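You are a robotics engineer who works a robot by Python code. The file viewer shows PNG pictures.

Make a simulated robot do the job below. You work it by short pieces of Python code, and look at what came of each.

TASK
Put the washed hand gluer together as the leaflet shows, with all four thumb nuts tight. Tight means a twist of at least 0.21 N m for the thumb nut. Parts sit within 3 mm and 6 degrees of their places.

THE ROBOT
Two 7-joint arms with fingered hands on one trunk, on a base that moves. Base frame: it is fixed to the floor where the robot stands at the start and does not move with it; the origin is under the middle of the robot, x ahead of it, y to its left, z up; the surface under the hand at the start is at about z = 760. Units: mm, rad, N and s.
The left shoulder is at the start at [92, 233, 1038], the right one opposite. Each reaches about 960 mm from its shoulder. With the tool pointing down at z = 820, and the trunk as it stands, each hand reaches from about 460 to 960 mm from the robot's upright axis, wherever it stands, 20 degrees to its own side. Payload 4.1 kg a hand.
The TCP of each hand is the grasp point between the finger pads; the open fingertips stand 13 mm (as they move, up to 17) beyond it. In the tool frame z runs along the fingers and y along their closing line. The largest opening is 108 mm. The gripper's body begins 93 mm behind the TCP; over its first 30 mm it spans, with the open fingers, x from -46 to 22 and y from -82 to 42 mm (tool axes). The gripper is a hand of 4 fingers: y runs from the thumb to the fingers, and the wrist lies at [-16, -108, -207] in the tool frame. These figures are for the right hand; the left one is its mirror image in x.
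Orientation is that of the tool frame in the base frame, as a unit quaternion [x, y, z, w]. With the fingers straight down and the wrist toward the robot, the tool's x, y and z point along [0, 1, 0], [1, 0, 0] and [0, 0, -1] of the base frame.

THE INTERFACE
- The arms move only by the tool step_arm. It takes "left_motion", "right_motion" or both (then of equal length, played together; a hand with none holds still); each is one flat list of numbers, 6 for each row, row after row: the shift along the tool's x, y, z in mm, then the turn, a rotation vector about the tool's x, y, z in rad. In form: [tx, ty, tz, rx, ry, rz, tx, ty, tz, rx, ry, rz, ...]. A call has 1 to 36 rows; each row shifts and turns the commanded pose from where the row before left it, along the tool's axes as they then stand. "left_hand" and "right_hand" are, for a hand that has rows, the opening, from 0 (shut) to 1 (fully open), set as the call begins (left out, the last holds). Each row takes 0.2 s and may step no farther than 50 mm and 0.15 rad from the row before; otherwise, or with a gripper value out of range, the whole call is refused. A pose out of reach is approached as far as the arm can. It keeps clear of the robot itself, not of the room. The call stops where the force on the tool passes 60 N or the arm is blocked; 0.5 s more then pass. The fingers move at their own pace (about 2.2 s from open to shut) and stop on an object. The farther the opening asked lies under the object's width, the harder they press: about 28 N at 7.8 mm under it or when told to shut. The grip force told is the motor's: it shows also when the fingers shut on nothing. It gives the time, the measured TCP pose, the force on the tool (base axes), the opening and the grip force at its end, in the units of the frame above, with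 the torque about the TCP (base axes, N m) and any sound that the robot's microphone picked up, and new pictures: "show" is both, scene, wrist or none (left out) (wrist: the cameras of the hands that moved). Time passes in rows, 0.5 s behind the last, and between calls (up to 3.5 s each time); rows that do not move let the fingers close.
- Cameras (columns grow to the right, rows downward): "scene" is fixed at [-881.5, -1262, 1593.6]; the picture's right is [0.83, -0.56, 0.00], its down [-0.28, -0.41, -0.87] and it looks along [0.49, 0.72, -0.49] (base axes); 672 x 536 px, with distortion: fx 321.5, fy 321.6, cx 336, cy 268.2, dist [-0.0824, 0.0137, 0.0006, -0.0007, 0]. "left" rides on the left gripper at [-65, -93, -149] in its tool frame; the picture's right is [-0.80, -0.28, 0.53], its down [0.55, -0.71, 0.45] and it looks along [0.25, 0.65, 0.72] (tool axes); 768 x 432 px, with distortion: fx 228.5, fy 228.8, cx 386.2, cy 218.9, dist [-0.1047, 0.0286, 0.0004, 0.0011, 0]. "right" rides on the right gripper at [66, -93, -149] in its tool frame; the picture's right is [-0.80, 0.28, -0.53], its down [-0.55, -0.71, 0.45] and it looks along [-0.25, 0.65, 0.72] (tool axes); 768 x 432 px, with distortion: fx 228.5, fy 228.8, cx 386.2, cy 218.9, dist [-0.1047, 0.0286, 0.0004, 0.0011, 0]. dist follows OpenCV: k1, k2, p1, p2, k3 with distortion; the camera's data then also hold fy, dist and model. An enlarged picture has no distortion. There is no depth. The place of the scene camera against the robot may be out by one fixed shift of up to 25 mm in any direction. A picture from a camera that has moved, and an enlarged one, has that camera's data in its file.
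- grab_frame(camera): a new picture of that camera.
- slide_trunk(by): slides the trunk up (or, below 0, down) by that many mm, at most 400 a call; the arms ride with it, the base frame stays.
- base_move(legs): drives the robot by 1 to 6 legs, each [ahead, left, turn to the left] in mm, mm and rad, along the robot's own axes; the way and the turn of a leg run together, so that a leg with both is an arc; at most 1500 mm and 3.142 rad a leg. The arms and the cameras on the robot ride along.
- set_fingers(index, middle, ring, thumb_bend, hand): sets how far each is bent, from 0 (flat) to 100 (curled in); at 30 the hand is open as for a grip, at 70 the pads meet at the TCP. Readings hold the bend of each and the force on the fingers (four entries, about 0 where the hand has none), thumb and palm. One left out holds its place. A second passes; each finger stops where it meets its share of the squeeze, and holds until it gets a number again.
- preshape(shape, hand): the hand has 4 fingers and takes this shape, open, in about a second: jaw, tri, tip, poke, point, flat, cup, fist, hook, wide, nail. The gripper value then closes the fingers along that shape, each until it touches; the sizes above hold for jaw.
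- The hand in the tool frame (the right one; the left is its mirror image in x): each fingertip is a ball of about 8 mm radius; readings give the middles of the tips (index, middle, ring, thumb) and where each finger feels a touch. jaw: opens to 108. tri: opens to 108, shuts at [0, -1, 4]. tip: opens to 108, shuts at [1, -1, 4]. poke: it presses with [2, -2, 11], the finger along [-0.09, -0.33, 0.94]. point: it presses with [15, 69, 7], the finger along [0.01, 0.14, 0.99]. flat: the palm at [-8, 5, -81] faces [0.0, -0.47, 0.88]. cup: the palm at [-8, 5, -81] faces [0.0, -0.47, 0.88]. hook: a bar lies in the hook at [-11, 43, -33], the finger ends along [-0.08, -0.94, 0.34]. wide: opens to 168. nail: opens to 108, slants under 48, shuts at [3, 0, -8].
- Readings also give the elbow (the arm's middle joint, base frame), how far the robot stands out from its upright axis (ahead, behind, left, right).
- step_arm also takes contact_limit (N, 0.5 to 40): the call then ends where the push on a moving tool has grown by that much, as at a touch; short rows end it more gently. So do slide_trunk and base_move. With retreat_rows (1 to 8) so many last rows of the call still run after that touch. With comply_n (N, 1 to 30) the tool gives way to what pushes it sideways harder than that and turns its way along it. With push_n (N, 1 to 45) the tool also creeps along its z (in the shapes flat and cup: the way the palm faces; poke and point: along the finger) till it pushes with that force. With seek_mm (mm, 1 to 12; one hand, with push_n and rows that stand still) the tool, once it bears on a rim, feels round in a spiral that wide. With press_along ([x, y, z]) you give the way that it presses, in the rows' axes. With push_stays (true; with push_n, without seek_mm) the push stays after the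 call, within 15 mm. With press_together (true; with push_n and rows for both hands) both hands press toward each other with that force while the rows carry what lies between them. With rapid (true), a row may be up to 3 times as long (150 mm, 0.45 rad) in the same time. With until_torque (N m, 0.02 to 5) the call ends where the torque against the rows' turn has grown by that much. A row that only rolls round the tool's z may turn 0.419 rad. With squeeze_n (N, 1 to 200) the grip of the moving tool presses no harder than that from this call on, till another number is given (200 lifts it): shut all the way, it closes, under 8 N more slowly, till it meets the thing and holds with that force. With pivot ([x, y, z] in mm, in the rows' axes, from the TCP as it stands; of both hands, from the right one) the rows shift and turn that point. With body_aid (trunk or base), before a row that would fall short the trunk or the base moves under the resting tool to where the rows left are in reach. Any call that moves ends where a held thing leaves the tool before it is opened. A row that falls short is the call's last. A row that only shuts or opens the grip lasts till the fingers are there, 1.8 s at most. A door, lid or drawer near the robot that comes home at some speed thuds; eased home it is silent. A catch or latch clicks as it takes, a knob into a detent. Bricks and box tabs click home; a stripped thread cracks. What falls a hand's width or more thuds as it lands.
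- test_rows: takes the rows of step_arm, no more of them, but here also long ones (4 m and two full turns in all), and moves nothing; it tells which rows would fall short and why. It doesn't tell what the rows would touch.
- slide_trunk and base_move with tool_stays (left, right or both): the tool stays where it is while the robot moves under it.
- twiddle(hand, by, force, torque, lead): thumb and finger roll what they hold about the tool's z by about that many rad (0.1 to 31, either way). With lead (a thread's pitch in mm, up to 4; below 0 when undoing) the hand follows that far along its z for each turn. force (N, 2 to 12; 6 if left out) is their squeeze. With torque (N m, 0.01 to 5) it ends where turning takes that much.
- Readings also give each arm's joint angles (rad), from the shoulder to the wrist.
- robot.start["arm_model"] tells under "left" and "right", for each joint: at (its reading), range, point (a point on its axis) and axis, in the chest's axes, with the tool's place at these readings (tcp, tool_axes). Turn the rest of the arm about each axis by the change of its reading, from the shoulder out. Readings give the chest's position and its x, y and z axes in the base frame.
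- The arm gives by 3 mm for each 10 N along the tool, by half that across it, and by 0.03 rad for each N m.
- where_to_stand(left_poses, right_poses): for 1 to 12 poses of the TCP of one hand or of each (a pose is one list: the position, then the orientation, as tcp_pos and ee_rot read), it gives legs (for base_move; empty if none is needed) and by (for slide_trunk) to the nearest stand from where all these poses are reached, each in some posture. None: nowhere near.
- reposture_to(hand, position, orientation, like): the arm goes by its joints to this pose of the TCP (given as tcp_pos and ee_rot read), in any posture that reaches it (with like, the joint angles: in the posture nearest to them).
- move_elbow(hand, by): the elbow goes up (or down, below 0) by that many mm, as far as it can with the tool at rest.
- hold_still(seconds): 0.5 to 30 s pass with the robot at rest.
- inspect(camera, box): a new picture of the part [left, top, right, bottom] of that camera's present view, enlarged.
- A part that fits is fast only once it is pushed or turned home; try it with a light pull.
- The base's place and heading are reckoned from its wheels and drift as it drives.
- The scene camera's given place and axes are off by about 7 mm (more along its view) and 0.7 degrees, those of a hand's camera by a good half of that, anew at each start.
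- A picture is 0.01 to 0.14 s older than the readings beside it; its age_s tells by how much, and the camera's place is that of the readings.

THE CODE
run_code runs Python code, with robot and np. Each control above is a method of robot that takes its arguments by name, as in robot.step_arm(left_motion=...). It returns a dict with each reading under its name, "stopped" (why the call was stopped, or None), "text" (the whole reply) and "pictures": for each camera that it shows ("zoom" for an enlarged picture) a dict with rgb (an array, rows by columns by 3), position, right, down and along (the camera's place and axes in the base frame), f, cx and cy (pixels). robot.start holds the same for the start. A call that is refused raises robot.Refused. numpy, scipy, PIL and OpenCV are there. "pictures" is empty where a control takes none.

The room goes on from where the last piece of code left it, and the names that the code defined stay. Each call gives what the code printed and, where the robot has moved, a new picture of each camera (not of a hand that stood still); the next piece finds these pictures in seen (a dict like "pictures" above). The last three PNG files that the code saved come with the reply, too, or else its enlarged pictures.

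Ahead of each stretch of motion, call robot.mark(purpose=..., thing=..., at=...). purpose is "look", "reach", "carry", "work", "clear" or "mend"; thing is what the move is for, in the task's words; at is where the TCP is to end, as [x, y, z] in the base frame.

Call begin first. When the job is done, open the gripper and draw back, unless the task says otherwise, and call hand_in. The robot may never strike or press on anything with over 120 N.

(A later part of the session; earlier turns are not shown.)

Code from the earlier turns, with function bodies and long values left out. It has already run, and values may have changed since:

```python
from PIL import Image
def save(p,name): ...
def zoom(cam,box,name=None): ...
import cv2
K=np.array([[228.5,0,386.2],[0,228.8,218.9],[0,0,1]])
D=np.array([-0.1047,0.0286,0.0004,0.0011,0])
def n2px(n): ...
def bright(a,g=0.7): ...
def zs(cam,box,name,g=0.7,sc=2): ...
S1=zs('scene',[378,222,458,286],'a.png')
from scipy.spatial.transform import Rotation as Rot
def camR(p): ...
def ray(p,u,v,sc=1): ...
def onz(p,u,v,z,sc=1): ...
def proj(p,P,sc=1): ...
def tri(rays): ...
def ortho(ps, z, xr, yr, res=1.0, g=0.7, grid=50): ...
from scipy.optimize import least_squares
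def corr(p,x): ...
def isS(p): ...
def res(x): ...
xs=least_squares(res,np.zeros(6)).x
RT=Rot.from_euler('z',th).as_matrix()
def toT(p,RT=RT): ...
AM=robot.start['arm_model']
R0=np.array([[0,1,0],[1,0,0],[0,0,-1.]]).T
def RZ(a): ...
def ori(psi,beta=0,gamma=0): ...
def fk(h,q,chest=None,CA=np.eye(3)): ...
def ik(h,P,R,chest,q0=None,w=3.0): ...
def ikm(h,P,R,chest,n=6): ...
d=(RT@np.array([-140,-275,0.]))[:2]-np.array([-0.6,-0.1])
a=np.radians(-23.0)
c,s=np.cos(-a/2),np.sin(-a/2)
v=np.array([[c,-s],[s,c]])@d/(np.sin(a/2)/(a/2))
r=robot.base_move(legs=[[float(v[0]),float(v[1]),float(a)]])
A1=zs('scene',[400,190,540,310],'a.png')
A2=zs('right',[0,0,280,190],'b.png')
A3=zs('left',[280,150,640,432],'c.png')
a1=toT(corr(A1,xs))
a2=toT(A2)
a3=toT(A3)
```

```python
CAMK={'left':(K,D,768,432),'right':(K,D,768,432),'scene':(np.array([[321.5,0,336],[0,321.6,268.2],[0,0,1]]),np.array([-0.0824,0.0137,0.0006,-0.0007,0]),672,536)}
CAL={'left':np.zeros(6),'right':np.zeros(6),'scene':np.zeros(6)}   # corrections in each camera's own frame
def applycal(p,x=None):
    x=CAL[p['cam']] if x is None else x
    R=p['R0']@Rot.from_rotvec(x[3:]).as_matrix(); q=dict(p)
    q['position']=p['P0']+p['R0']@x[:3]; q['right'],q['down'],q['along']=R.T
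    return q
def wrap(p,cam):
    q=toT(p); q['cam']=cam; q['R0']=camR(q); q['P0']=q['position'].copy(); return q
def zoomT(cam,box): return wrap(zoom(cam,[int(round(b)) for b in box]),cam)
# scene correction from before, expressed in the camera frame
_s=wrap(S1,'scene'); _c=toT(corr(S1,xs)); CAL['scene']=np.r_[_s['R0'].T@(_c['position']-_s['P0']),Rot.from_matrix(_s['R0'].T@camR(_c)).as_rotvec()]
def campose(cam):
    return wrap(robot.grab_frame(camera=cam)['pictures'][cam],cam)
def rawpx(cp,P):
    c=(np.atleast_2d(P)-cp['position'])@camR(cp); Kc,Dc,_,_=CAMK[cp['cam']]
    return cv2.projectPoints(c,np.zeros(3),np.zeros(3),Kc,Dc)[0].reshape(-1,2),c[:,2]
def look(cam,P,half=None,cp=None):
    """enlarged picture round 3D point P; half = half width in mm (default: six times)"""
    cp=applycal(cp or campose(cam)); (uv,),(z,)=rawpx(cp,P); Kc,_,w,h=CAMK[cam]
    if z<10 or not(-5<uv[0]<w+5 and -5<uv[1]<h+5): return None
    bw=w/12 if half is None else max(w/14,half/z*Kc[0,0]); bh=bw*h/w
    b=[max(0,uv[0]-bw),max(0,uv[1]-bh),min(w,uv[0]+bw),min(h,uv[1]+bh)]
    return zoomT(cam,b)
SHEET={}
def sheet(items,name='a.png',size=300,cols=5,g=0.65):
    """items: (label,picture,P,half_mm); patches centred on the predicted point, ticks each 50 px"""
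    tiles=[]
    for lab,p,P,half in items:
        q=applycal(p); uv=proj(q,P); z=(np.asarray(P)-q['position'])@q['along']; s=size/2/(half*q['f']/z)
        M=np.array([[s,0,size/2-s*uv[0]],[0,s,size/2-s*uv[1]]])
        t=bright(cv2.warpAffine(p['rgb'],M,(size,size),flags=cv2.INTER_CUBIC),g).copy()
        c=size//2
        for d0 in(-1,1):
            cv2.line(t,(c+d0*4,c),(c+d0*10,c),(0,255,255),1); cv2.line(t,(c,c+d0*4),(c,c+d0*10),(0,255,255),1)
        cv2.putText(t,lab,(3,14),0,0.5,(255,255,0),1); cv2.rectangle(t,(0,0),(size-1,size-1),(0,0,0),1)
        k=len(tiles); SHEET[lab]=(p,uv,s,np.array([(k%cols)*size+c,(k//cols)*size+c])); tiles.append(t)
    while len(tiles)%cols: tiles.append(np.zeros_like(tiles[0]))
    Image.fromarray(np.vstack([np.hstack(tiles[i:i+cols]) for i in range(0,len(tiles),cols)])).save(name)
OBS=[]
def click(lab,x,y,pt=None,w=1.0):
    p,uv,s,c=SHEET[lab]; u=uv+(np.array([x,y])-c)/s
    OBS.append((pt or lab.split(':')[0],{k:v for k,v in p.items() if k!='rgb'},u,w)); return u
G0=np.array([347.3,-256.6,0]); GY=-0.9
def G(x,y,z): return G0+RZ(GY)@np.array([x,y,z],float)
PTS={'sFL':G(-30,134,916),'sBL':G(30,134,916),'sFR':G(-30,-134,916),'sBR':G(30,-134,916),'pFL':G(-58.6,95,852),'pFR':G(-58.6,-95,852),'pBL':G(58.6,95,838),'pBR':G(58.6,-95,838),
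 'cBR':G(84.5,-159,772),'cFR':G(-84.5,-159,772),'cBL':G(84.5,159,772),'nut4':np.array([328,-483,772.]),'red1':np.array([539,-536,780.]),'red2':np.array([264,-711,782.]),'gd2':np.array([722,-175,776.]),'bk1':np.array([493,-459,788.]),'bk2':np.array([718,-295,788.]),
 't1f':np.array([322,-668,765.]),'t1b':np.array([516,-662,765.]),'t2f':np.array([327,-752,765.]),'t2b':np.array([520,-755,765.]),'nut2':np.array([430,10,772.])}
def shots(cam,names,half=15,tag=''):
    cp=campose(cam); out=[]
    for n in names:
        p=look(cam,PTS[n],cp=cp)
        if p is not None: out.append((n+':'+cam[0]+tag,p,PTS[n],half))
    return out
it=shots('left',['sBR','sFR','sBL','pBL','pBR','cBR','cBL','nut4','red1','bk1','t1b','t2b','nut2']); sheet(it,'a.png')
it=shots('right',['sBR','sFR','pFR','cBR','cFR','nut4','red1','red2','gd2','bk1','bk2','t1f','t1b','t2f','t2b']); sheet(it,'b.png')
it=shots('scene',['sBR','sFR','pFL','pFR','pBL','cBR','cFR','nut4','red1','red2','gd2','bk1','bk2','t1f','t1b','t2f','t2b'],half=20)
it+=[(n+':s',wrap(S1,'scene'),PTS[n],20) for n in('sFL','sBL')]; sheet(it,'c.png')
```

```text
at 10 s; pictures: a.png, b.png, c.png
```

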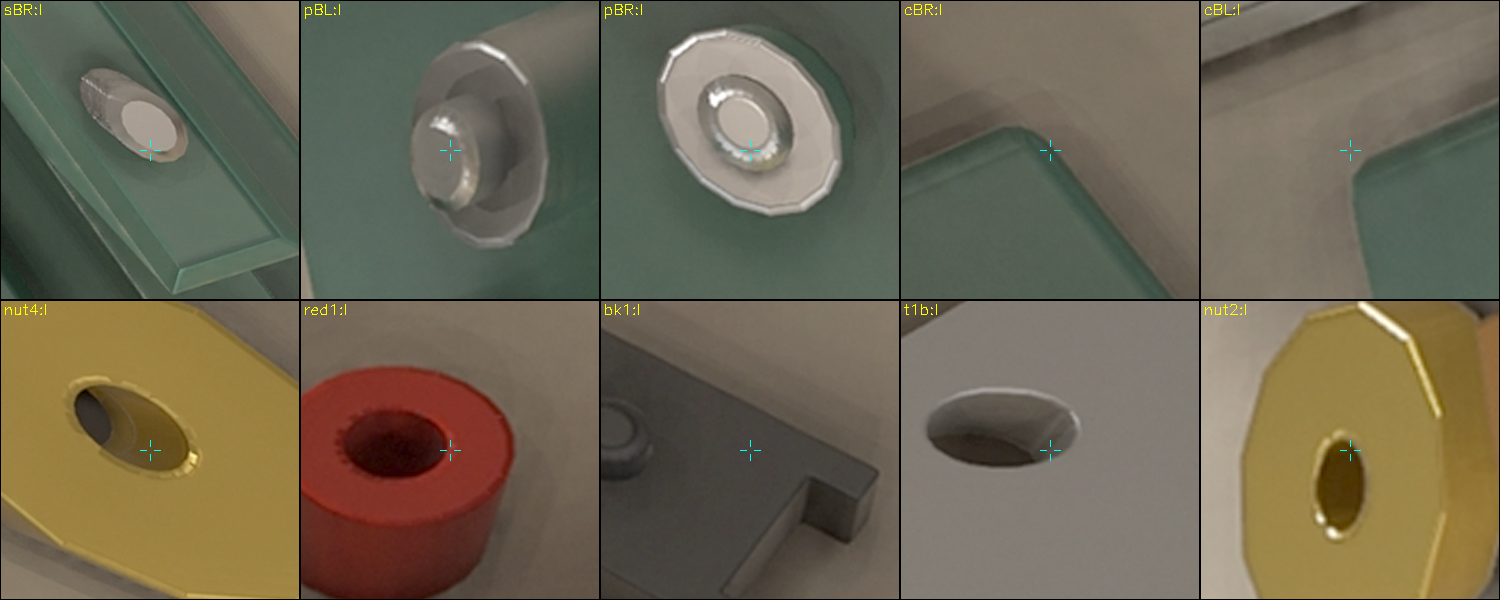

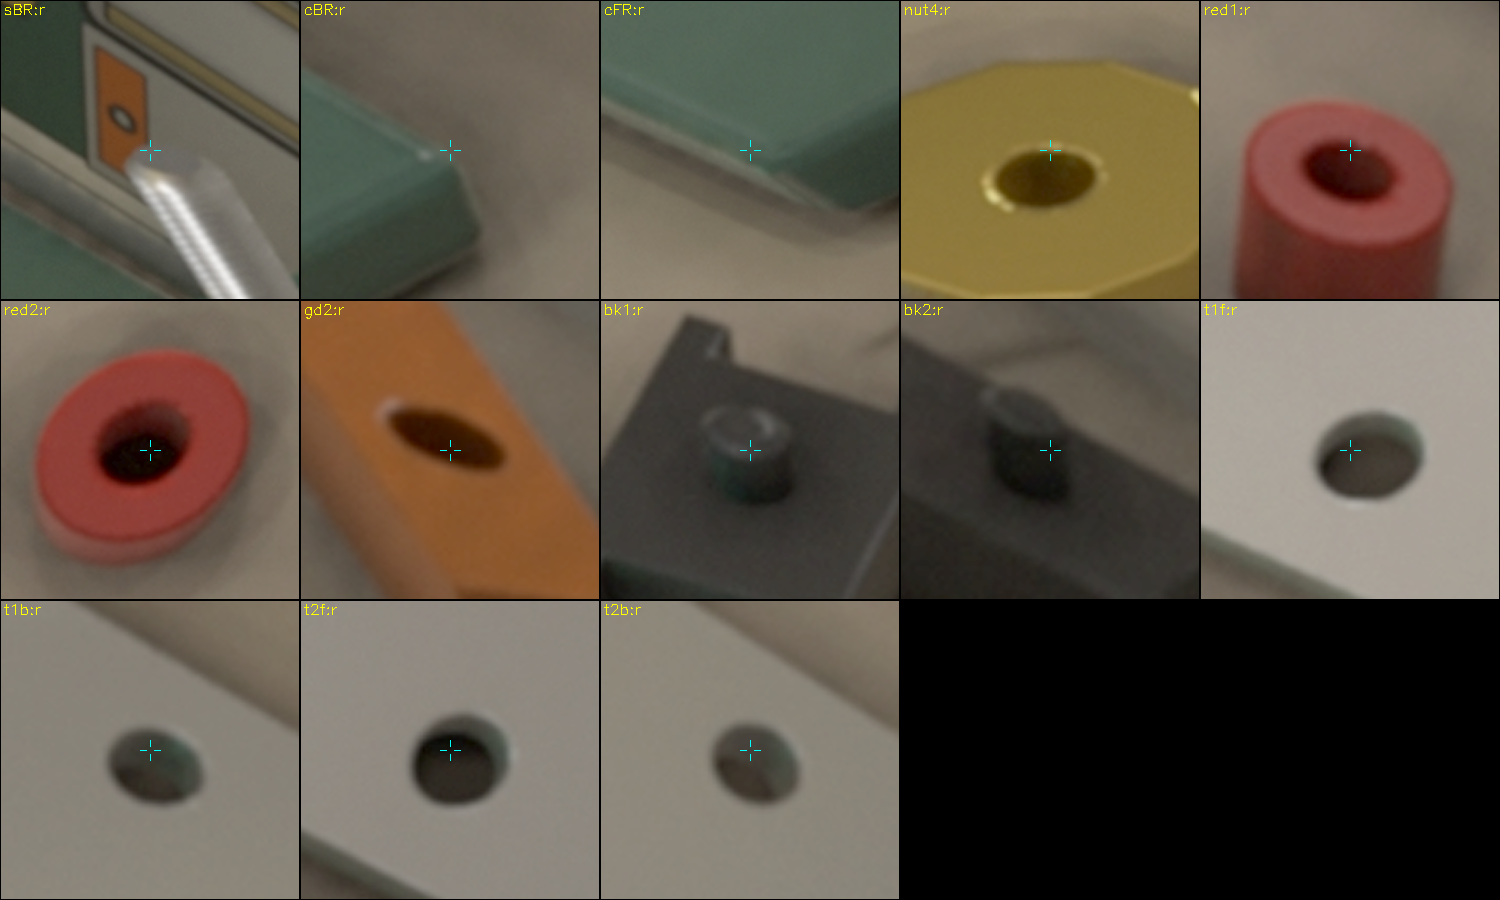

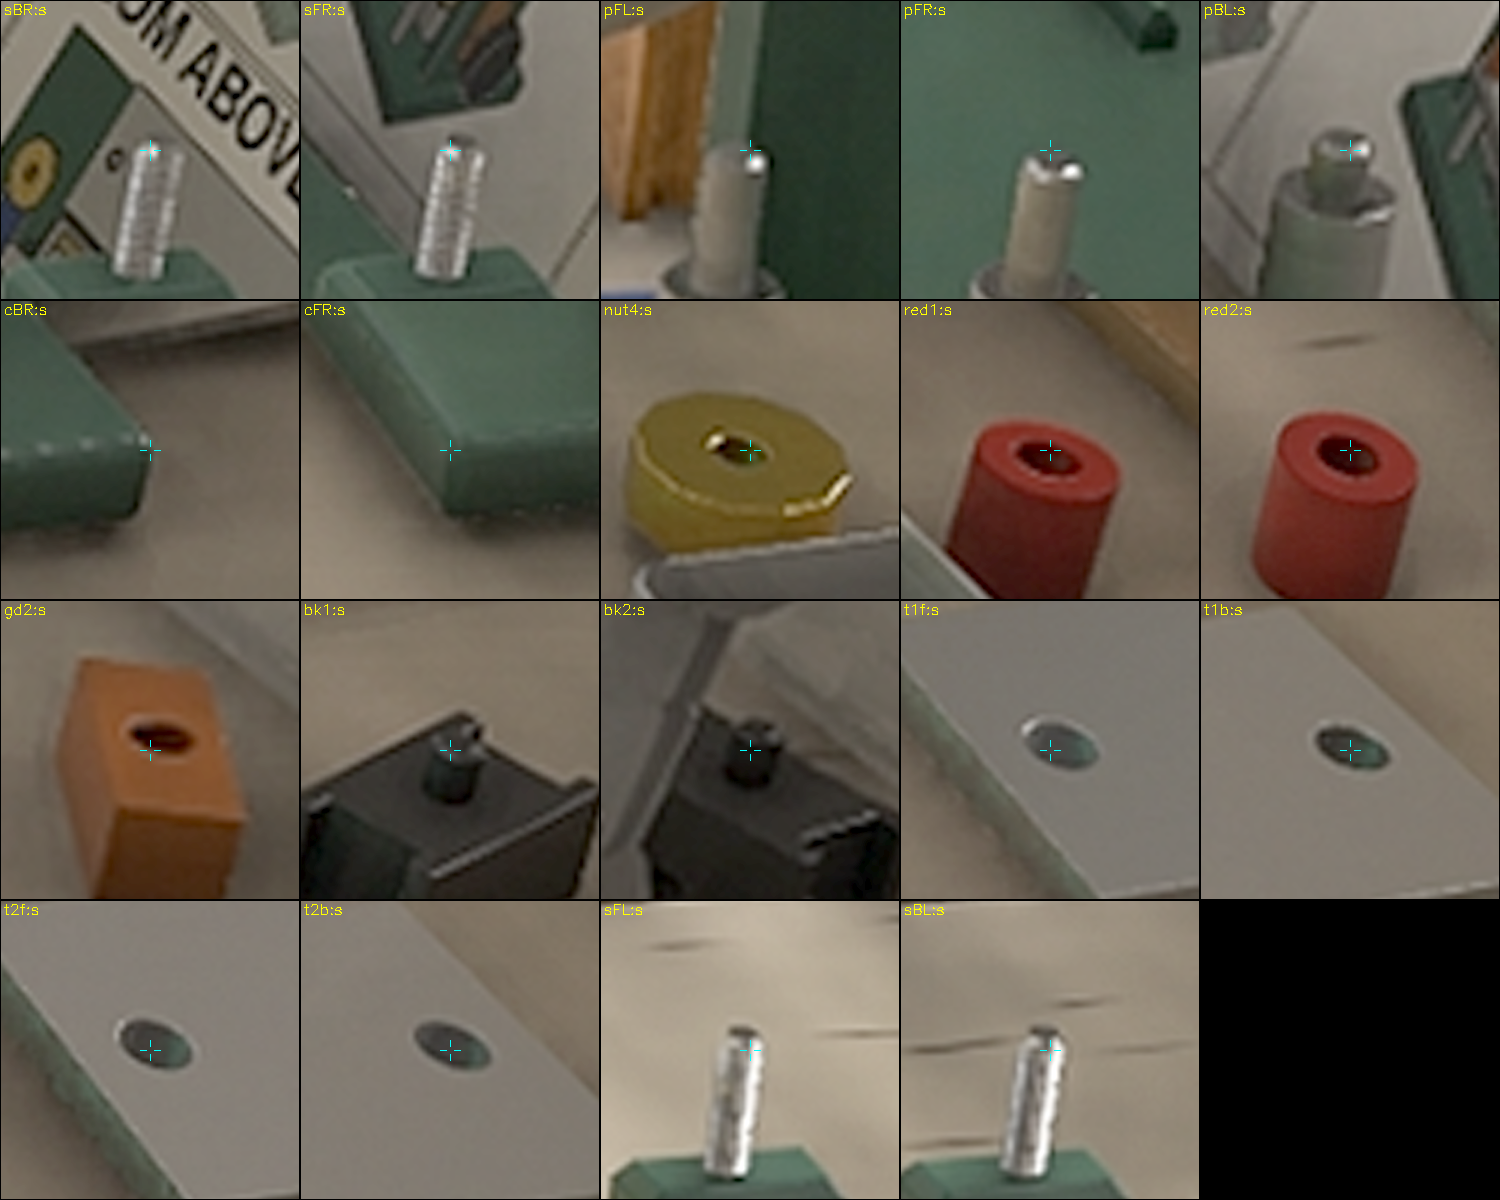

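```python
for l,x,y in [('sBR:l',149,124),('pBL:l',434,167),('pBR:l',744,119),('nut4:l',133,427),('red1:l',394,443),('t1b:l',1003,427),('nut2:l',1340,485),('bk1:l',614,424),
 ('sBR:r',163,156),('nut4:r',1045,178),('red1:r',1349,171),('red2:r',143,443),('gd2:r',447,438),('bk1:r',745,425),('bk2:r',1022,409),('t1f:r',1369,456),('t1b:r',156,766),('t2f:r',460,759),('t2b:r',756,763),
 ('sBR:s',160,141),('sFR:s',462,141),('pFL:s',738,152),('pFR:s',1053,160),('pBL:s',1342,138),('nut4:s',739,451),('red1:s',1049,459),('red2:s',1347,454),('gd2:s',160,738),('bk1:s',456,735),('bk2:s',756,730),('t1f:s',1060,746),('t1b:s',1353,747),('t2f:s',156,1045),('t2b:s',453,1046),('sFL:s',744,1032),('sBL:s',1045,1032)]: click(l,x,y)
GP=np.array([347.3,-256.6,-0.9,30,134,916,58.6,95,852,838.])  # x,y,yaw,stud dx,dy,z,pin dx,dy,zF,zB
def gpts(g):
    f=lambda x,y,z:np.array([g[0],g[1],0])+RZ(g[2])@np.array([x,y,z])
    return {'sFL':f(-g[3],g[4],g[5]),'sBL':f(g[3],g[4],g[5]),'sFR':f(-g[3],-g[4],g[5]),'sBR':f(g[3],-g[4],g[5]),
            'pFL':f(-g[6],g[7],g[8]),'pFR':f(-g[6],-g[7],g[8]),'pBL':f(g[6],g[7],g[9]),'pBR':f(g[6],-g[7],g[9])}
def G(x,y,z): return np.array([GP[0],GP[1],0])+RZ(GP[2])@np.array([x,y,z],float)
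SAMEZ=[['t1f','t1b','t2f','t2b'],['nut1','nut2','nut3','nut4'],['red1','red2'],['bk1','bk2'],['gd1','gd2'],['b1f','b1b','b2f','b2b']]
FIXZ={}; SC0=CAL['scene'].copy(); POSEERR={}
def pid(p): return (p['cam'],)+tuple(np.round(p['P0'],0))
def BA(verbose=True):
    global GP
    gn=set(gpts(GP)); names=sorted({o[0] for o in OBS}-gn); pids=sorted({pid(o[1]) for o in OBS if o[1]['cam']!='scene'})
    cams=['left','right','scene']; n0=28; n1=n0+3*len(names)
    x0=np.r_[np.concatenate([CAL[c] for c in cams]),GP,np.concatenate([PTS[n] for n in names]),np.zeros(6*len(pids))]
    ci=np.array([cams.index(o[1]['cam']) for o in OBS]); pi=np.array([pids.index(pid(o[1])) if o[1]['cam']!='scene' else len(pids) for o in OBS])
    R0s=np.array([o[1]['R0'] for o in OBS]); P0s=np.array([o[1]['P0'] for o in OBS]); nn=np.array([[(o[2][0]-o[1]['cx'])/o[1]['f'],(o[2][1]-o[1]['cy'])/o[1]['f']] for o in OBS]); ws=np.array([o[3] for o in OBS])
    def err(x):
        P=gpts(x[18:28]); P.update({n:x[n0+3*i:n0+3*i+3] for i,n in enumerate(names)})
        c=x[:18].reshape(3,6)[ci]+np.vstack([x[n1:].reshape(-1,6),np.zeros(6)])[pi]
        X=np.array([P[o[0]] for o in OBS]); v=np.einsum('nji,nj->ni',R0s,X-P0s)-c[:,:3]; v=Rot.from_rotvec(-c[:,3:]).apply(v)
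        return (v[:,:2]/v[:,2:]-nn)*v[:,2:]**2/np.linalg.norm(v,axis=1)[:,None],P
    def f(x):
        e,P=err(x); r=[(e*(ws/np.where(ci==2,0.4,0.25))[:,None]).ravel()]
        sg=np.array([3,3,3,.006,.006,.006]); r+=[x[:6]/sg,x[6:12]/sg,(x[12:18]-SC0)/np.array([15,15,15,.015,.015,.015])]
        r+=[(x[n1:].reshape(-1,6)/np.array([.25,.25,.25,.001,.001,.001])).ravel(),(x[n0:n1]-x0[n0:n1])/30,(x[18:28]-x0[18:28])/20]
        for grp in SAMEZ:
            z=[P[n][2] for n in grp if n in P]
            if len(z)>1: r.append((np.array(z)-np.mean(z))/0.05)
        r.append([(P[n][2]-z)/s for n,(z,s) in FIXZ.items() if n in P])
        return np.concatenate(r)
    s=least_squares(f,x0,x_scale='jac',loss='soft_l1',f_scale=2); x=s.x; e,P=err(x)
    for i,c in enumerate(cams): CAL[c]=x[6*i:6*i+6].copy()
    GP=x[18:28].copy(); PTS.update(P)
    for i,k in enumerate(pids): POSEERR[k]=x[n1+6*i:n1+6*i+6]
    sd=np.sqrt(np.diag(np.linalg.pinv(s.jac.T@s.jac)))
    if verbose:
        for i,c in enumerate(cams): print(c,CAL[c][:3],np.degrees(CAL[c][3:]),'sd',sd[6*i:6*i+3])
        print('GP',GP,'\n sd',sd[18:28]); print('rms',np.sqrt((e**2).mean()),[(o[0],o[1]['cam'][0],round(float(np.linalg.norm(k)),1)) for o,k in zip(OBS,e) if np.linalg.norm(k)>0.7])
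        print({n:tuple(np.round(P[n],1).tolist()) for n in names})
BA()

ST=dict(r)
def upd(r):
    ST.update({k:v for k,v in r.items() if k!='pictures'})
    for h in('left','right'):
        if h+'_touch' not in r and h+'_tcp_pos' in r: ST.pop(h+'_touch',None)
    return r
def pose(h): return np.array(ST[h+'_tcp_pos'])@RT, RT.T@Rot.from_quat(ST[h+'_ee_rot']).as_matrix()
def angles(R):
    M=R0.T@R; a=Rot.from_matrix(M).as_euler('ZYX',degrees=True); return np.array([-a[0],a[1],a[2]])
def force(h): return np.array(ST[h+'_wrist_force'])@RT
def mark(purpose,thing,at): robot.mark(purpose=purpose,thing=thing,at=[float(v) for v in RT@np.asarray(at,float)])
def dense(P0,Rs0,wps,rnd=30):
    Ps=[P0]+[np.asarray(w[0],float) for w in wps]; Rs=[Rs0]
    for w in wps: Rs.append(Rs[-1] if w[1] is None else w[1])
    n=len(Ps)-1; seg=[max(np.linalg.norm(Ps[i+1]-Ps[i]),1e-6) for i in range(n)]
    def at(u):
        i=min(int(u),n-1); t=u-i
        return Ps[i]+(Ps[i+1]-Ps[i])*t, Rs[i]@Rot.from_rotvec(t*Rot.from_matrix(Rs[i].T@Rs[i+1]).as_rotvec()).as_matrix()
    out=[]
    for u in np.linspace(0,n,60*n+1):
        p,R=at(u); k=int(round(u))
        if 0<k<n:
            rr=wps[k-1][2] if len(wps[k-1])>2 else rnd
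            a=min(.45,rr/seg[k-1]); b=min(.45,rr/seg[k])
            if a>0 and k-a<u<k+b:
                t=.5*(u-(k-a))/a if u<k else .5+.5*(u-k)/b
                p=(1-t)**2*at(k-a)[0]+2*t*(1-t)*Ps[k]+t*t*at(k+b)[0]
        out.append((p,R))
    return out
def cost(D,v,w):
    c=[0]
    for (p,R),(q,S) in zip(D[:-1],D[1:]): c.append(c[-1]+max(np.linalg.norm(q-p)/v,Rot.from_matrix(R.T@S).magnitude()/w,1e-9))
    return np.array(c)
def resample(D,c,N,ease=True):
    t=np.arange(1,N+1)-.5; sp=np.minimum(1,np.minimum(t,N-t)/2.0+0.1) if ease else np.ones(N); s=np.cumsum(sp)/sp.sum()*c[-1]; out=[]
    for x in s:
        i=min(max(np.searchsorted(c,x)-1,0),len(D)-2); f=min(1,(x-c[i])/(c[i+1]-c[i])); (p,R),(q,S)=D[i],D[i+1]
        out.append((p+(q-p)*f,R@Rot.from_rotvec(f*Rot.from_matrix(R.T@S).as_rotvec()).as_matrix()))
    return out
def torows(P,R,seq):
    rows=[]
    for p,S in seq: rows.append(np.r_[R.T@(p-P),Rot.from_matrix(R.T@S).as_rotvec()]); P,R=p,S
    return np.array(rows)
def plan(paths,v=45,w=0.135,ease=True):
    Ds={h:dense(*pose(h),wp) for h,wp in paths.items()}; cs={h:cost(Ds[h],v,w) for h in Ds}
    N=max(1,int(np.ceil(max(c[-1] for c in cs.values())+(1.7 if ease else 0))))
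    seqs={h:resample(Ds[h],cs[h],N,ease) for h in Ds}
    return {h:torows(*pose(h),seqs[h]) for h in Ds},seqs
def status(hs=('left','right')):
    for h in hs:
        P,R=pose(h); print(h,'P',P,'ang',angles(R),'F',force(h),'M',np.array(ST[h+'_moment'])@RT,'w',ST[h+'_width'],'grip',ST[h+'_finger_force'],'ff',ST[h+'_finger forces'],ST.get(h+'_touch',''),'\n   q',np.array(ST[h+'_joint angles']),'elbow',(np.array(ST[h+'_elbow'])@RT).round(),'chest z',ST['chest position'][2])
def go(left=None,right=None,v=45,w=0.135,ease=True,hold=0,quiet=False,**kw):
    paths={h:p for h,p in(('left',left),('right',right)) if p is not None}
    rows,_=plan(paths,v,w,ease); rows={h:np.vstack([x,np.zeros((hold,6))]) for h,x in rows.items()}; N=len(next(iter(rows.values())))
    for i in range(0,N,36):
        r=upd(robot.step_arm(**{h+'_motion':[float(x) for x in rows[h][i:i+36].ravel()] for h in rows},**kw))
        if r['stopped']: print('STOPPED',r['stopped']); break
    extra(r)
    if not quiet: status(list(paths))
    return r
def extra(r):
    for l in r['text'].split('\n'):
        k=l.split(':')[0]
        if not(k.startswith('left_') or k.startswith('right_') or k in('t','trunk travel left (down, up)','robot x, y, heading','stands out','chest position','chest axes')): print('  >>',l)
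def test(left=None,right=None,**kw):
    paths={h:p for h,p in(('left',left),('right',right)) if p is not None}
    rows,_=plan(paths,**kw)
    print(len(next(iter(rows.values()))),robot.test_rows(**{h+'_motion':[float(x) for x in rows[h][:36].ravel()] for h in rows})['text'])
status()
```

```text
left [ 0.49  0.94 -0.44] [0.09 0.35 0.13] sd [2.5  2.31 2.29]
right [ 0.56 -0.74  0.2 ] [ 0.14  0.   -0.07] sd [2.4  2.42 2.22]
scene [-14.72  -3.38   3.24] [-0.39 -0.46 -0.49] sd [5.64 3.57 8.88]
GP [ 346.2  -258.27   -0.35   29.92  134.57  917.72   59.03   96.11  850.92  838.74] 
 sd [2.53 3.3  0.24 0.3  1.14 2.89 0.51 0.81 3.24 3.36]
rms 0.11988724275603603 []
{'bk1': (498.7, -453.6, 785.0), 'bk2': (725.9, -285.1, 785.0), 'gd2': (726.7, -169.1, 774.3), 'nut2': (427.5, 8.9, 771.8), 'nut4': (326.8, -484.3, 771.8), 'red1': (539.7, -535.8, 778.5), 'red2': (266.4, -709.8, 778.5), 't1b': (515.9, -663.0, 766.5), 't1f': (323.5, -669.8, 766.5), 't2b': (520.5, -755.6, 766.5), 't2f': (328.2, -753.2, 766.5)}
left P [ 501.5  -311.28 1030.5 ] ang [-0.18  0.06  0.1 ] F [ 1.23 -0.36  0.3 ] M [-0.01  0.02 -0.02] w 105.8 grip 0.1 ff [1.0, 0.0, 0.1, 0.0, 0.1, 0.0] [[-9.0, 46.3, -11.6], None, None, None] 
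   q [ 1.5   0.43 -0.75  1.78  0.92 -2.02  1.31] elbow [ 331.  -22. 1039.] chest z 1018.1
right P [ 299.32 -800.49 1102.3 ] ang [-0.09  0.13  0.19] F [ 0.41  0.06 -0.5 ] M [0.01 0.03 0.02] w 107.8 grip 0.1 ff [0.0, 0.1, 0.0, 0.0, 0.0, 0.0]  
   q [ 0.86  2.29 -0.52  2.05  2.09 -1.07  0.33] elbow [-151. -824. 1237.] chest z 1018.1
at 10 s; pictures: none, as the robot has not moved
```

```python
P,R=pose('left')
mark('mend','leaflet (let it settle on its foot)',P+[58,0,45])
r=go(left=[(P+[52,0,-5],R,6),(P+[58,0,45],R)],v=9)
B1=zs('right',[0,0,280,190],'b.png')
```

```text
>> left joints allow a turn about the tool's z of: [1.92, -1.396]
left P [ 558.61 -310.68 1076.9 ] ang [-0.18  0.06  0.1 ] F [-0.16  0.91 -0.1 ] M [-0.01  0.01 -0.02] w 105.8 grip 0.0 ff [0.0, 0.1, 0.0, 0.0, 0.1, 0.0]  
   q [ 1.68  0.5  -0.9   1.52  1.07 -1.8   1.22] elbow [ 325.  -17. 1116.] chest z 1020.2
at 13 s; pictures: scene, left, b.png
```

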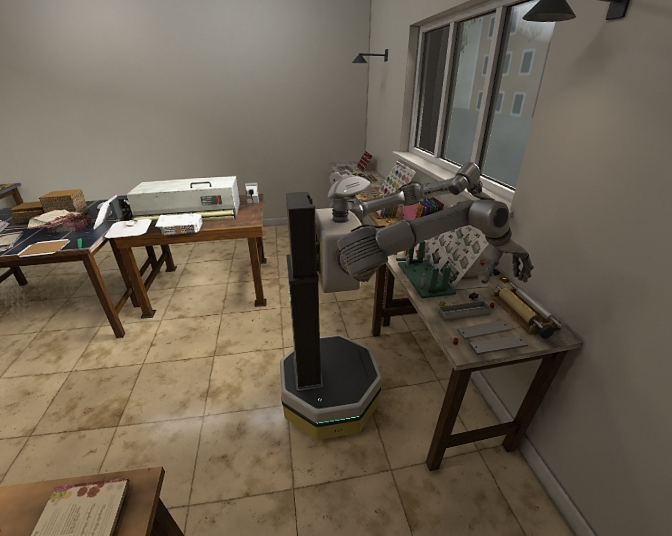

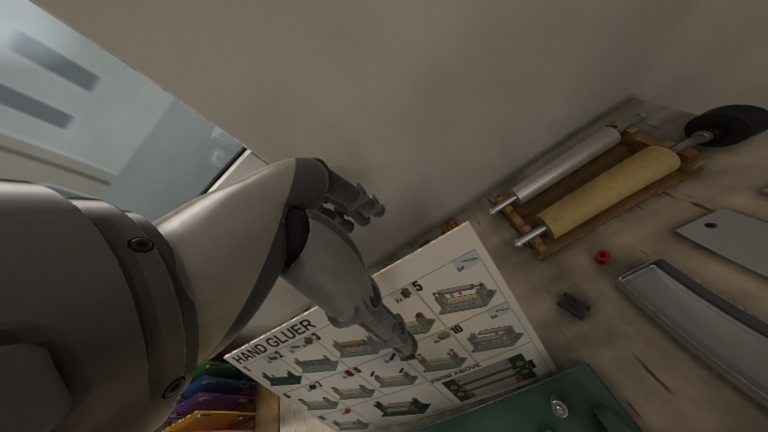

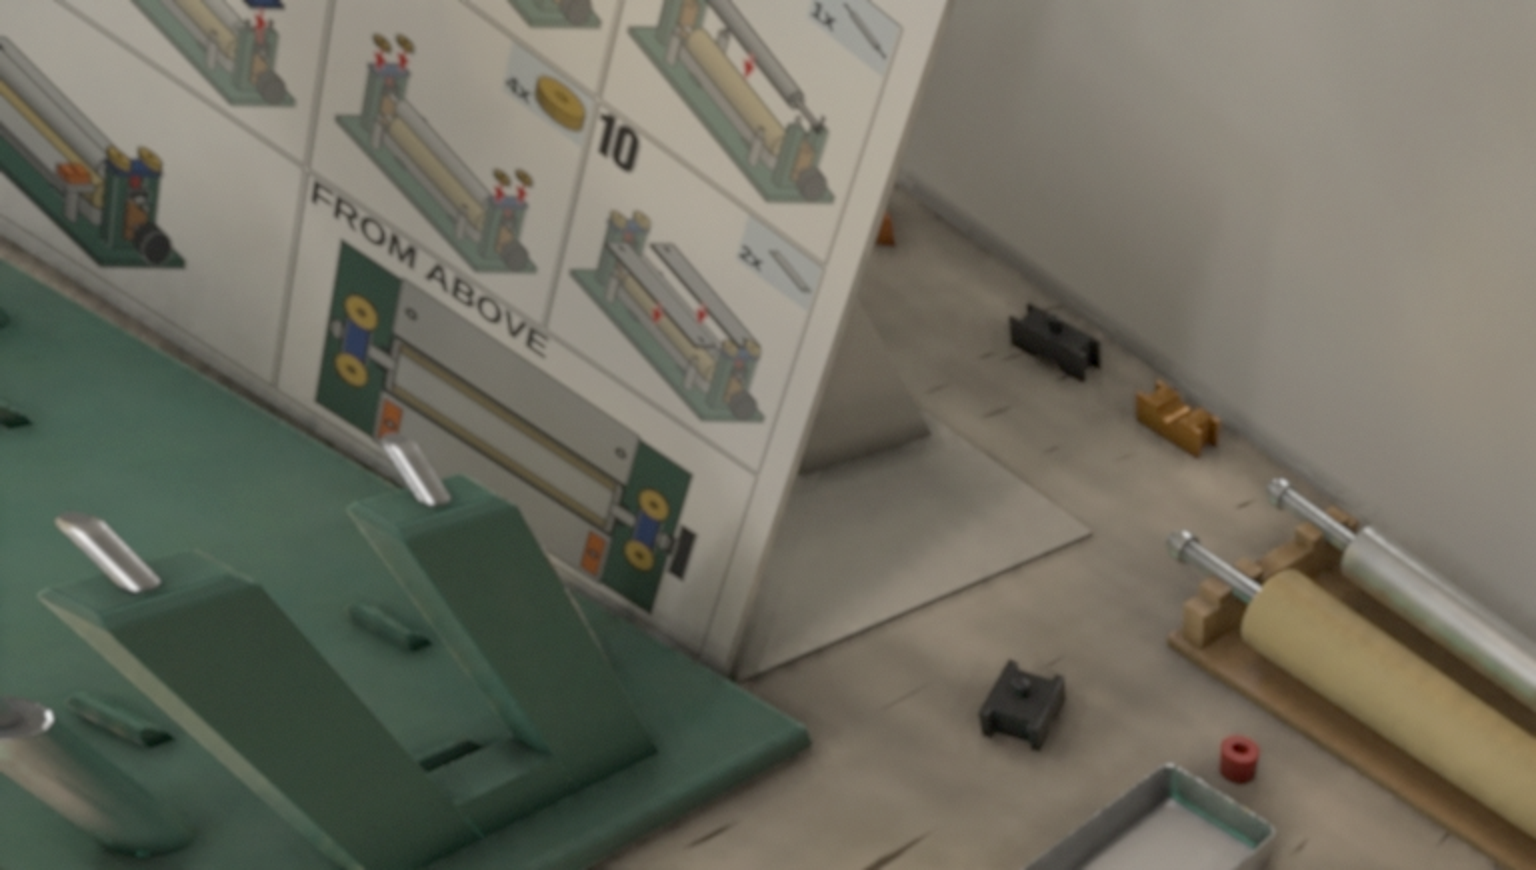

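```python
b1=applycal(wrap(B1,'right'))
lfBR=onz(b1,736,680,761,2); print('BR',lfBR,'footBR',onz(b1,1091,535,762,2),'strut',onz(b1,930,432,762,2))
B2=zoomT('left',[200,180,600,432]); B3=zoomT('scene',[440,180,560,300])
# hand model (right hand, tool frame): spheres x,y,z,r
def caps(a,b,r0,r1=None,n=None):
    a,b=np.array(a,float),np.array(b,float); r1=r0 if r1 is None else r1; n=n or max(2,int(np.linalg.norm(b-a)/min(r0,r1)*1.3)+1)
    return [np.r_[a+(b-a)*t,r0+(r1-r0)*t] for t in np.linspace(0,1,n)]
KN=[(9,20,-88),(-13,29,-84),(-36,27,-88)]
def handS(h,tips=None,width=None):
    if tips is None:
        tips=np.array(ST[h+'_fingertips'],float)*([1,1,1] if h=='right' else [-1,1,1])
    tips=np.array(tips,float); S=[]
    for k,t in zip(KN,tips[:3]):
        k=np.array(k,float); d=np.linalg.norm(t-k); bulge=np.sqrt(max(0,52**2-(d/2)**2))*0.75; u=(t-k)/d; nrm=np.array([0,u[2],-u[1]])
        m1=k+(t-k)*.45+nrm*bulge; m2=k+(t-k)*.76+nrm*bulge*.65
        S+=caps(k,m1,12,12)+caps(m1,m2,12,11)+caps(m2,t,11,8)
    k=np.array([-8,-45,-105.]); t=tips[3]; d=np.linalg.norm(t-k); bulge=np.sqrt(max(0,58**2-(d/2)**2))*0.6; u=(t-k)/d; nrm=-np.array([0,u[2],-u[1]])
    m1=k+(t-k)*.48+nrm*bulge; m2=k+(t-k)*.78+nrm*bulge*.6
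    S+=caps(k,m1,21,16)+caps(m1,m2,13,13)+caps(m2,t,12,8)
    for x in(6,-13,-33): S+=caps((x,24,-101),(x*.8-3,-50,-135),17,22)
    S+=caps((-16,-58,-140),(-16,-108,-207),42,58)+[np.array([66,-93,-149,20.])]
    S=np.array(S)
    if h=='left': S[:,0]*=-1
    return S
def armS(h,q,P,R):
    ch=np.array(ST['chest position'])@RT; CA=RT.T@np.array(ST['chest axes'])
    if CA[0,0]<.95: CA=RT.T@np.array(ST['chest axes']).T
    _,_,pts=fk(h,q,ch,CA); W=P+R@np.array([-16 if h=='right' else 16,-108,-207])
    return np.array(caps(pts[3],W,62,45)+caps(pts[1],pts[3],65,65))
def worldS(h,P,R,q=None,tips=None):
    S=handS(h,tips); S[:,:3]=S[:,:3]@R.T+P
    return S if q is None else np.vstack([S,armS(h,q,P,R)])
def overlayS(p,S,name,sc=2,lines=[]):
    q=applycal(p); im=cv2.resize(bright(p['rgb']),None,fx=sc,fy=sc,interpolation=cv2.INTER_CUBIC)
    for s in S:
        z=(s[:3]-q['position'])@q['along']
        if z>30: cv2.circle(im,tuple(int(a) for a in proj(q,s[:3],sc)),int(s[3]*q['f']*sc/z),(0,255,255),1)
    for ln in lines: cv2.polylines(im,[np.int32(proj(q,np.array(ln),sc)*16)],False,(255,0,255),1,cv2.LINE_AA,4)
    Image.fromarray(im).save(name)
overlayS(B3,worldS('right',*pose('right'),q=ST['right_joint angles']),'a.png')
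overlayS(B2,[],'b.png')
B4=zoomT('right',[120,0,400,330]); B5=zoomT('right',[140,150,340,330]); B6=zoomT('right',[170,40,380,200])
Image.fromarray(ortho([applycal(x) for x in(B5,B6)],780,(240,790),(-820,-240),0.5,grid=50)).save('c.png')
```

```text
BR [ 436.26 -381.98  761.  ] footBR [ 617.93 -393.8   762.  ] strut [ 614.69 -308.57  762.  ]
at 13 s; pictures: a.png, b.png, c.png
```

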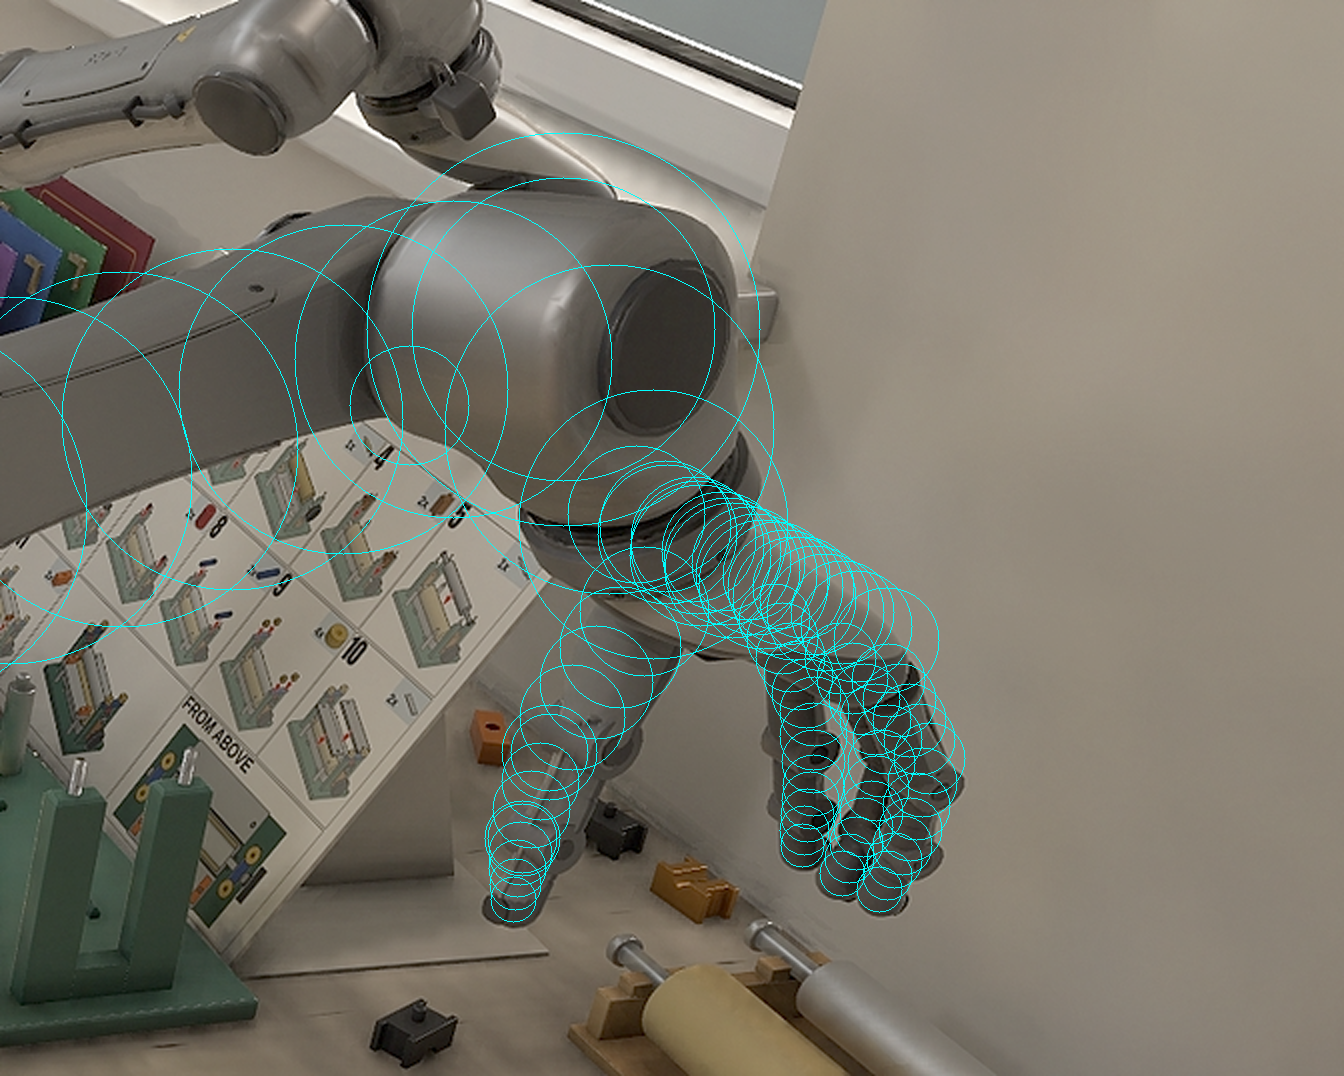

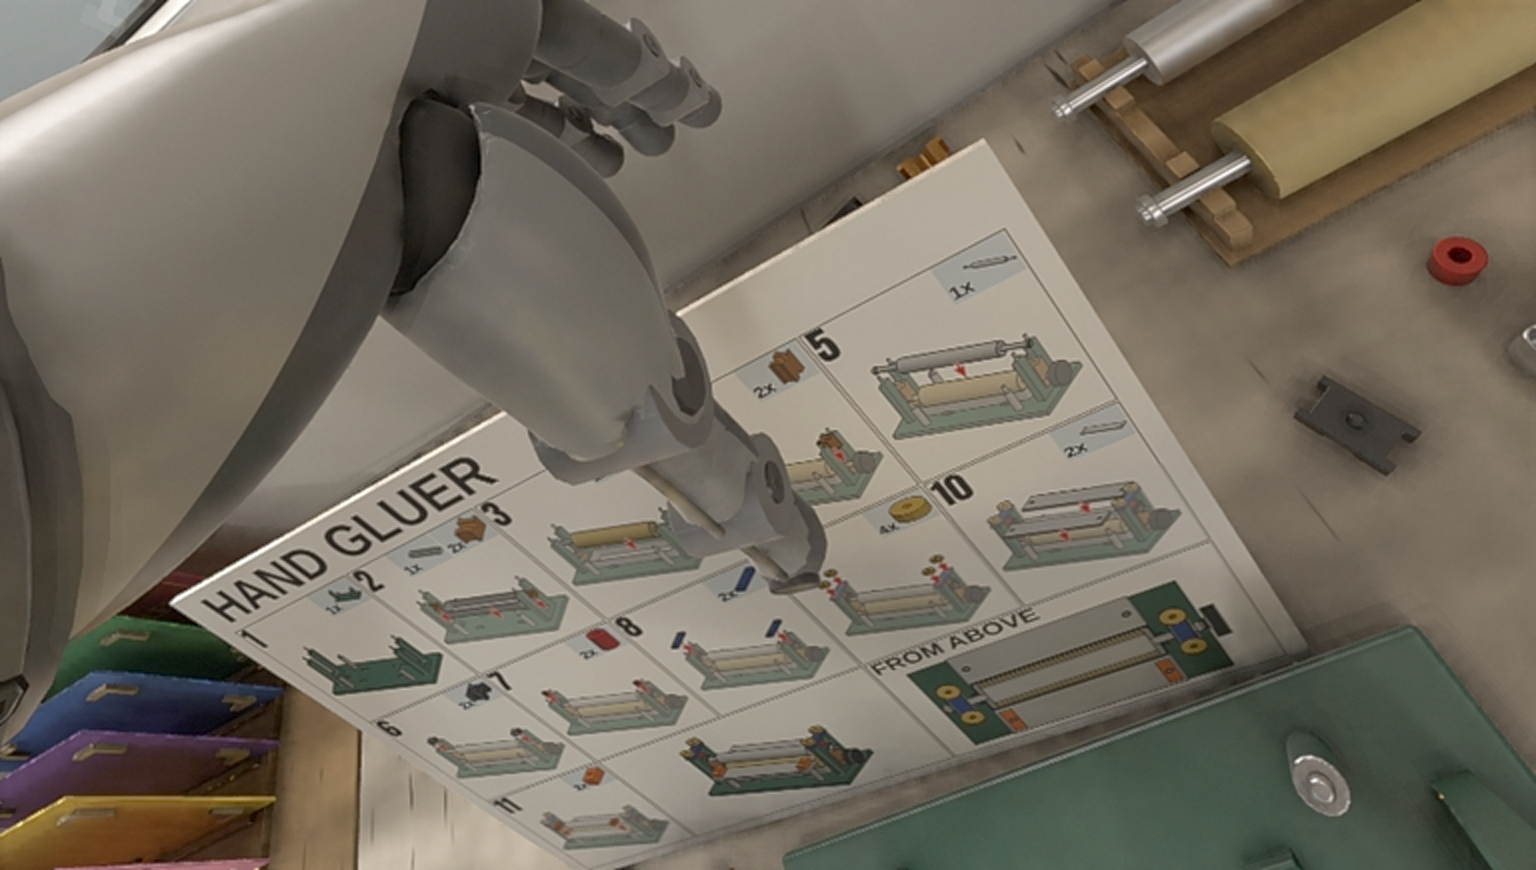

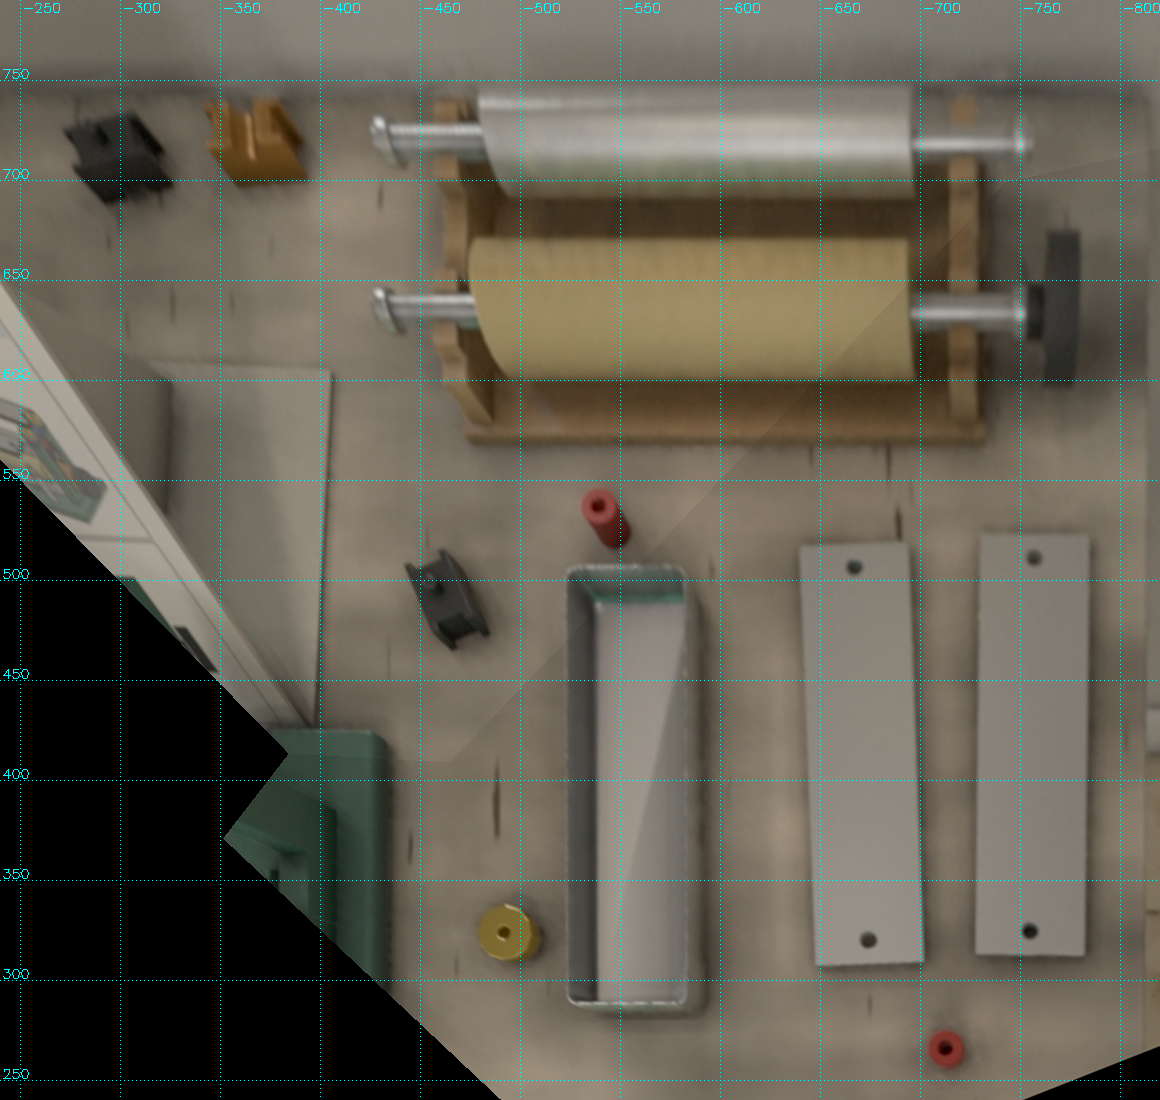

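```python
b2=applycal(B2); print('TR',onz(b2,984,140,1019,2),'TL',onz(b2,171,602,1019,2),'BR',onz(b2,1307,648,763,2))
OB={}
def box(n,lo,hi,R=np.eye(3),o=np.zeros(3)):
    lo,hi=np.array(lo,float),np.array(hi,float); OB[n]=(o+R@((lo+hi)/2),(hi-lo)/2,R)
def leaflet(BR,yaw):
    o=np.array([BR[0],BR[1],760.]); R=RZ(yaw)
    box('leaflet',(-1,0,0),(4,422,299),R@Rot.from_euler('y',30,degrees=True).as_matrix(),o)
    box('lfoot',(0,0,0),(184,422,3),R,o); box('lstrut',(85,82,0),(176,340,150),R,o); box('lstrut2',(140,82,0),(176,340,245),R,o)
leaflet((436,-382),-2.6)
box('table',(240,-815,730),(768,1800,760)); box('wall',(768,-2000,0),(900,2000,2500)); box('sill',(720,-228,1046),(800,1800,1092))
box('boards',(500,345,760),(768,800,960)); box('rack',(584,-730,760),(762,-452,806))
box('roller',(597,-690,775),(647,-482,826)); box('steel',(685,-690,780),(721,-482,820)); box('shafts',(612,-775,790),(715,-436,812))
def gluer():
    o=G(0,0,0); R=RZ(GP[2]); box('gbase',(-85,-160,760),(85,160,772),R,o)
    for sx,a in((-1,'F'),(1,'B')):
        for sy,b in((1,'L'),(-1,'R')):
            box('post'+a+b,(sx*30-14,sy*134-8,772),(sx*30+14,sy*134+8,897),R,o); box('stud'+a+b,(sx*30-3,sy*134-3,772),(sx*30+3,sy*134+3,918),R,o)
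            box('pin'+a+b,(sx*59-8,sy*96-8,772),(sx*59+8,sy*96+8,851 if sx<0 else 839),R,o)
gluer()
def part(n,c,half,yaw=0,h=20): box(n,(-half[0],-half[1],760),(half[0],half[1],760+h),RZ(yaw),np.array([c[0],c[1],0.]))
part('nut4',(327,-484),(14,14),0,12); part('red1',(540,-536),(9,9),0,19); part('red2',(266,-710),(9,9),0,19); part('bk1',(498,-454),(22,12),25,25); part('bk2',(726,-285),(12,22),-10,25); part('low1',(730,-358),(12,22),0,20)
part('nut3',(535,98),(14,14),0,12); part('nut2',(428,9),(14,14),0,12); part('nut1',(275,100),(14,14),0,12); part('mid1',(352,0),(25,25),0,45); part('mid2',(405,-42),(25,20),0,45); part('gd1',(285,25),(22,12),0,15)
def sdf(S,ob):
    c,hs,R=ob; d=abs((S[:,:3]-c)@R)-hs
    return np.linalg.norm(np.maximum(d,0),axis=1)+np.minimum(d.max(1),0)-S[:,3]
def chestT():
    CA=RT.T@np.array(ST['chest axes']); 
    if CA[0,0]<.95: CA=RT.T@np.array(ST['chest axes']).T
    return np.array(ST['chest position'])@RT,CA
def ikstep(h,q,P,R,dz=0):
    ch,CA=chestT(); ch=ch+[0,0,dz]; m=AM[h]; rg=np.array(m['range']); mid=rg.mean(1); hw=(rg[:,1]-rg[:,0])/2; q=np.array(q,float)
    for it in range(8):
        p,r,pts=fk(h,q,ch,CA); e=np.r_[P-p,200*Rot.from_matrix(R@r.T).as_rotvec()]
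        if it>0 and np.linalg.norm(e)<.5: break
        J=np.zeros((6,7))
        for i in range(7):
            dq=q.copy(); dq[i]+=1e-4; p2,r2,_=fk(h,dq,ch,CA); J[:,i]=np.r_[p2-p,200*Rot.from_matrix(r2@r.T).as_rotvec()]/1e-4
        Wi=np.diag(np.maximum(1-abs((q-mid)/hw)**6,.05)); Jp=Wi@J.T@np.linalg.inv(J@Wi@J.T+25*np.eye(6))
        dq=Jp@e+(np.eye(7)-Jp@J)@(-0.05*((q-mid)/hw)**3*(it==0)); q=np.clip(q+dq,rg[:,0],rg[:,1])
    return q,np.linalg.norm(e)
def check(h,seq,tips=None,skip=(),lim=25,held=None,q=None,dz=0,arm=True):
    q=np.array(ST[h+'_joint angles']) if q is None else q; worst={}; emax=0; ch=list(ST['chest position']); ST['chest position']=[ch[0],ch[1],ch[2]+dz]
    try:
      for k,(P,R) in enumerate(seq):
        if arm: q,e=ikstep(h,q,P,R); emax=max(emax,e)
        S=worldS(h,P,R,q if arm else None,tips); nh=len(handS(h,tips))
        if held is not None:
            Hh=np.array(held,float).copy(); Hh[:,:3]=Hh[:,:3]@R.T+P; S=np.vstack([S,Hh])
        obs=dict(OB)
        for n,ob in obs.items():
            if n in skip: continue
            d=sdf(S,ob); i=int(d.argmin())
            if d[i]<worst.get(n,(lim,))[0]: worst[n]=(round(float(d[i]),1),k,tuple(((S[i,:3]-P)@R).round().astype(int).tolist()))
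        o='left' if h=='right' else 'right'; So=worldS(o,*pose(o),q=ST[o+'_joint angles'])
        d=(np.linalg.norm(S[:,None,:3]-So[None,:,:3],axis=2)-S[:,None,3]-So[None,:,3]).min()
        if d<worst.get('other arm',(60,))[0]: worst['other arm']=(round(float(d)),k)
    finally: ST['chest position']=ch
    print(h,'rows',len(seq),'ik err',round(emax,1),'end q',q,'\n   near:',worst); return q
def chk(left=None,right=None,tips=None,skip=(),held=None,lim=25,v=45,w=0.135):
    paths={h:p for h,p in(('left',left),('right',right)) if p is not None}
    rows,seqs=plan(paths,v,w)
    for h in paths: check(h,seqs[h],tips.get(h) if isinstance(tips,dict) else tips,skip,lim,held.get(h) if isinstance(held,dict) else held)
    print('  test:',robot.test_rows(**{h+'_motion':[float(x) for x in rows[h][:36].ravel()] for h in rows})['text'].replace('\n',' | ')[:600])
pl=[((545,60,1080),ori(0,-10),90),((610,150,980),ori(0,-30),60),((675,115,860),ori(0,-40))]
pr=[((395,-556,850),ori(90))]
chk(left=pl,right=pr)
```

```text
TR [ 585.17 -384.21 1019.  ] TL [ 606.95   42.79 1019.  ] BR [ 435.44 -376.71  763.  ]
left rows 16 ik err 0.2 end q [ 1.02  0.94 -0.47  1.02  1.62 -1.11  0.29] 
   near: {'wall': (17.6, 15, (10, 64, -21))}
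right rows 16 ik err 0.3 end q [ 0.96  1.36 -0.73  2.01  2.07 -1.24 -0.76] 
   near: {}
  test: every row is in reach | left fingertips at the last pose, as now bent (base frame): [[720.0, -183.0, 863.0], [727.0, -170.0, 850.0], [733.0, -155.0, 842.0], [613.0, -124.0, 854.0]] | right fingertips at the last pose, as now bent (base frame): [[166.0, -605.0, 846.0], [184.0, -611.0, 846.0], [201.0, -618.0, 850.0], [134.0, -724.0, 849.0]]
at 13 s; pictures: scene
```

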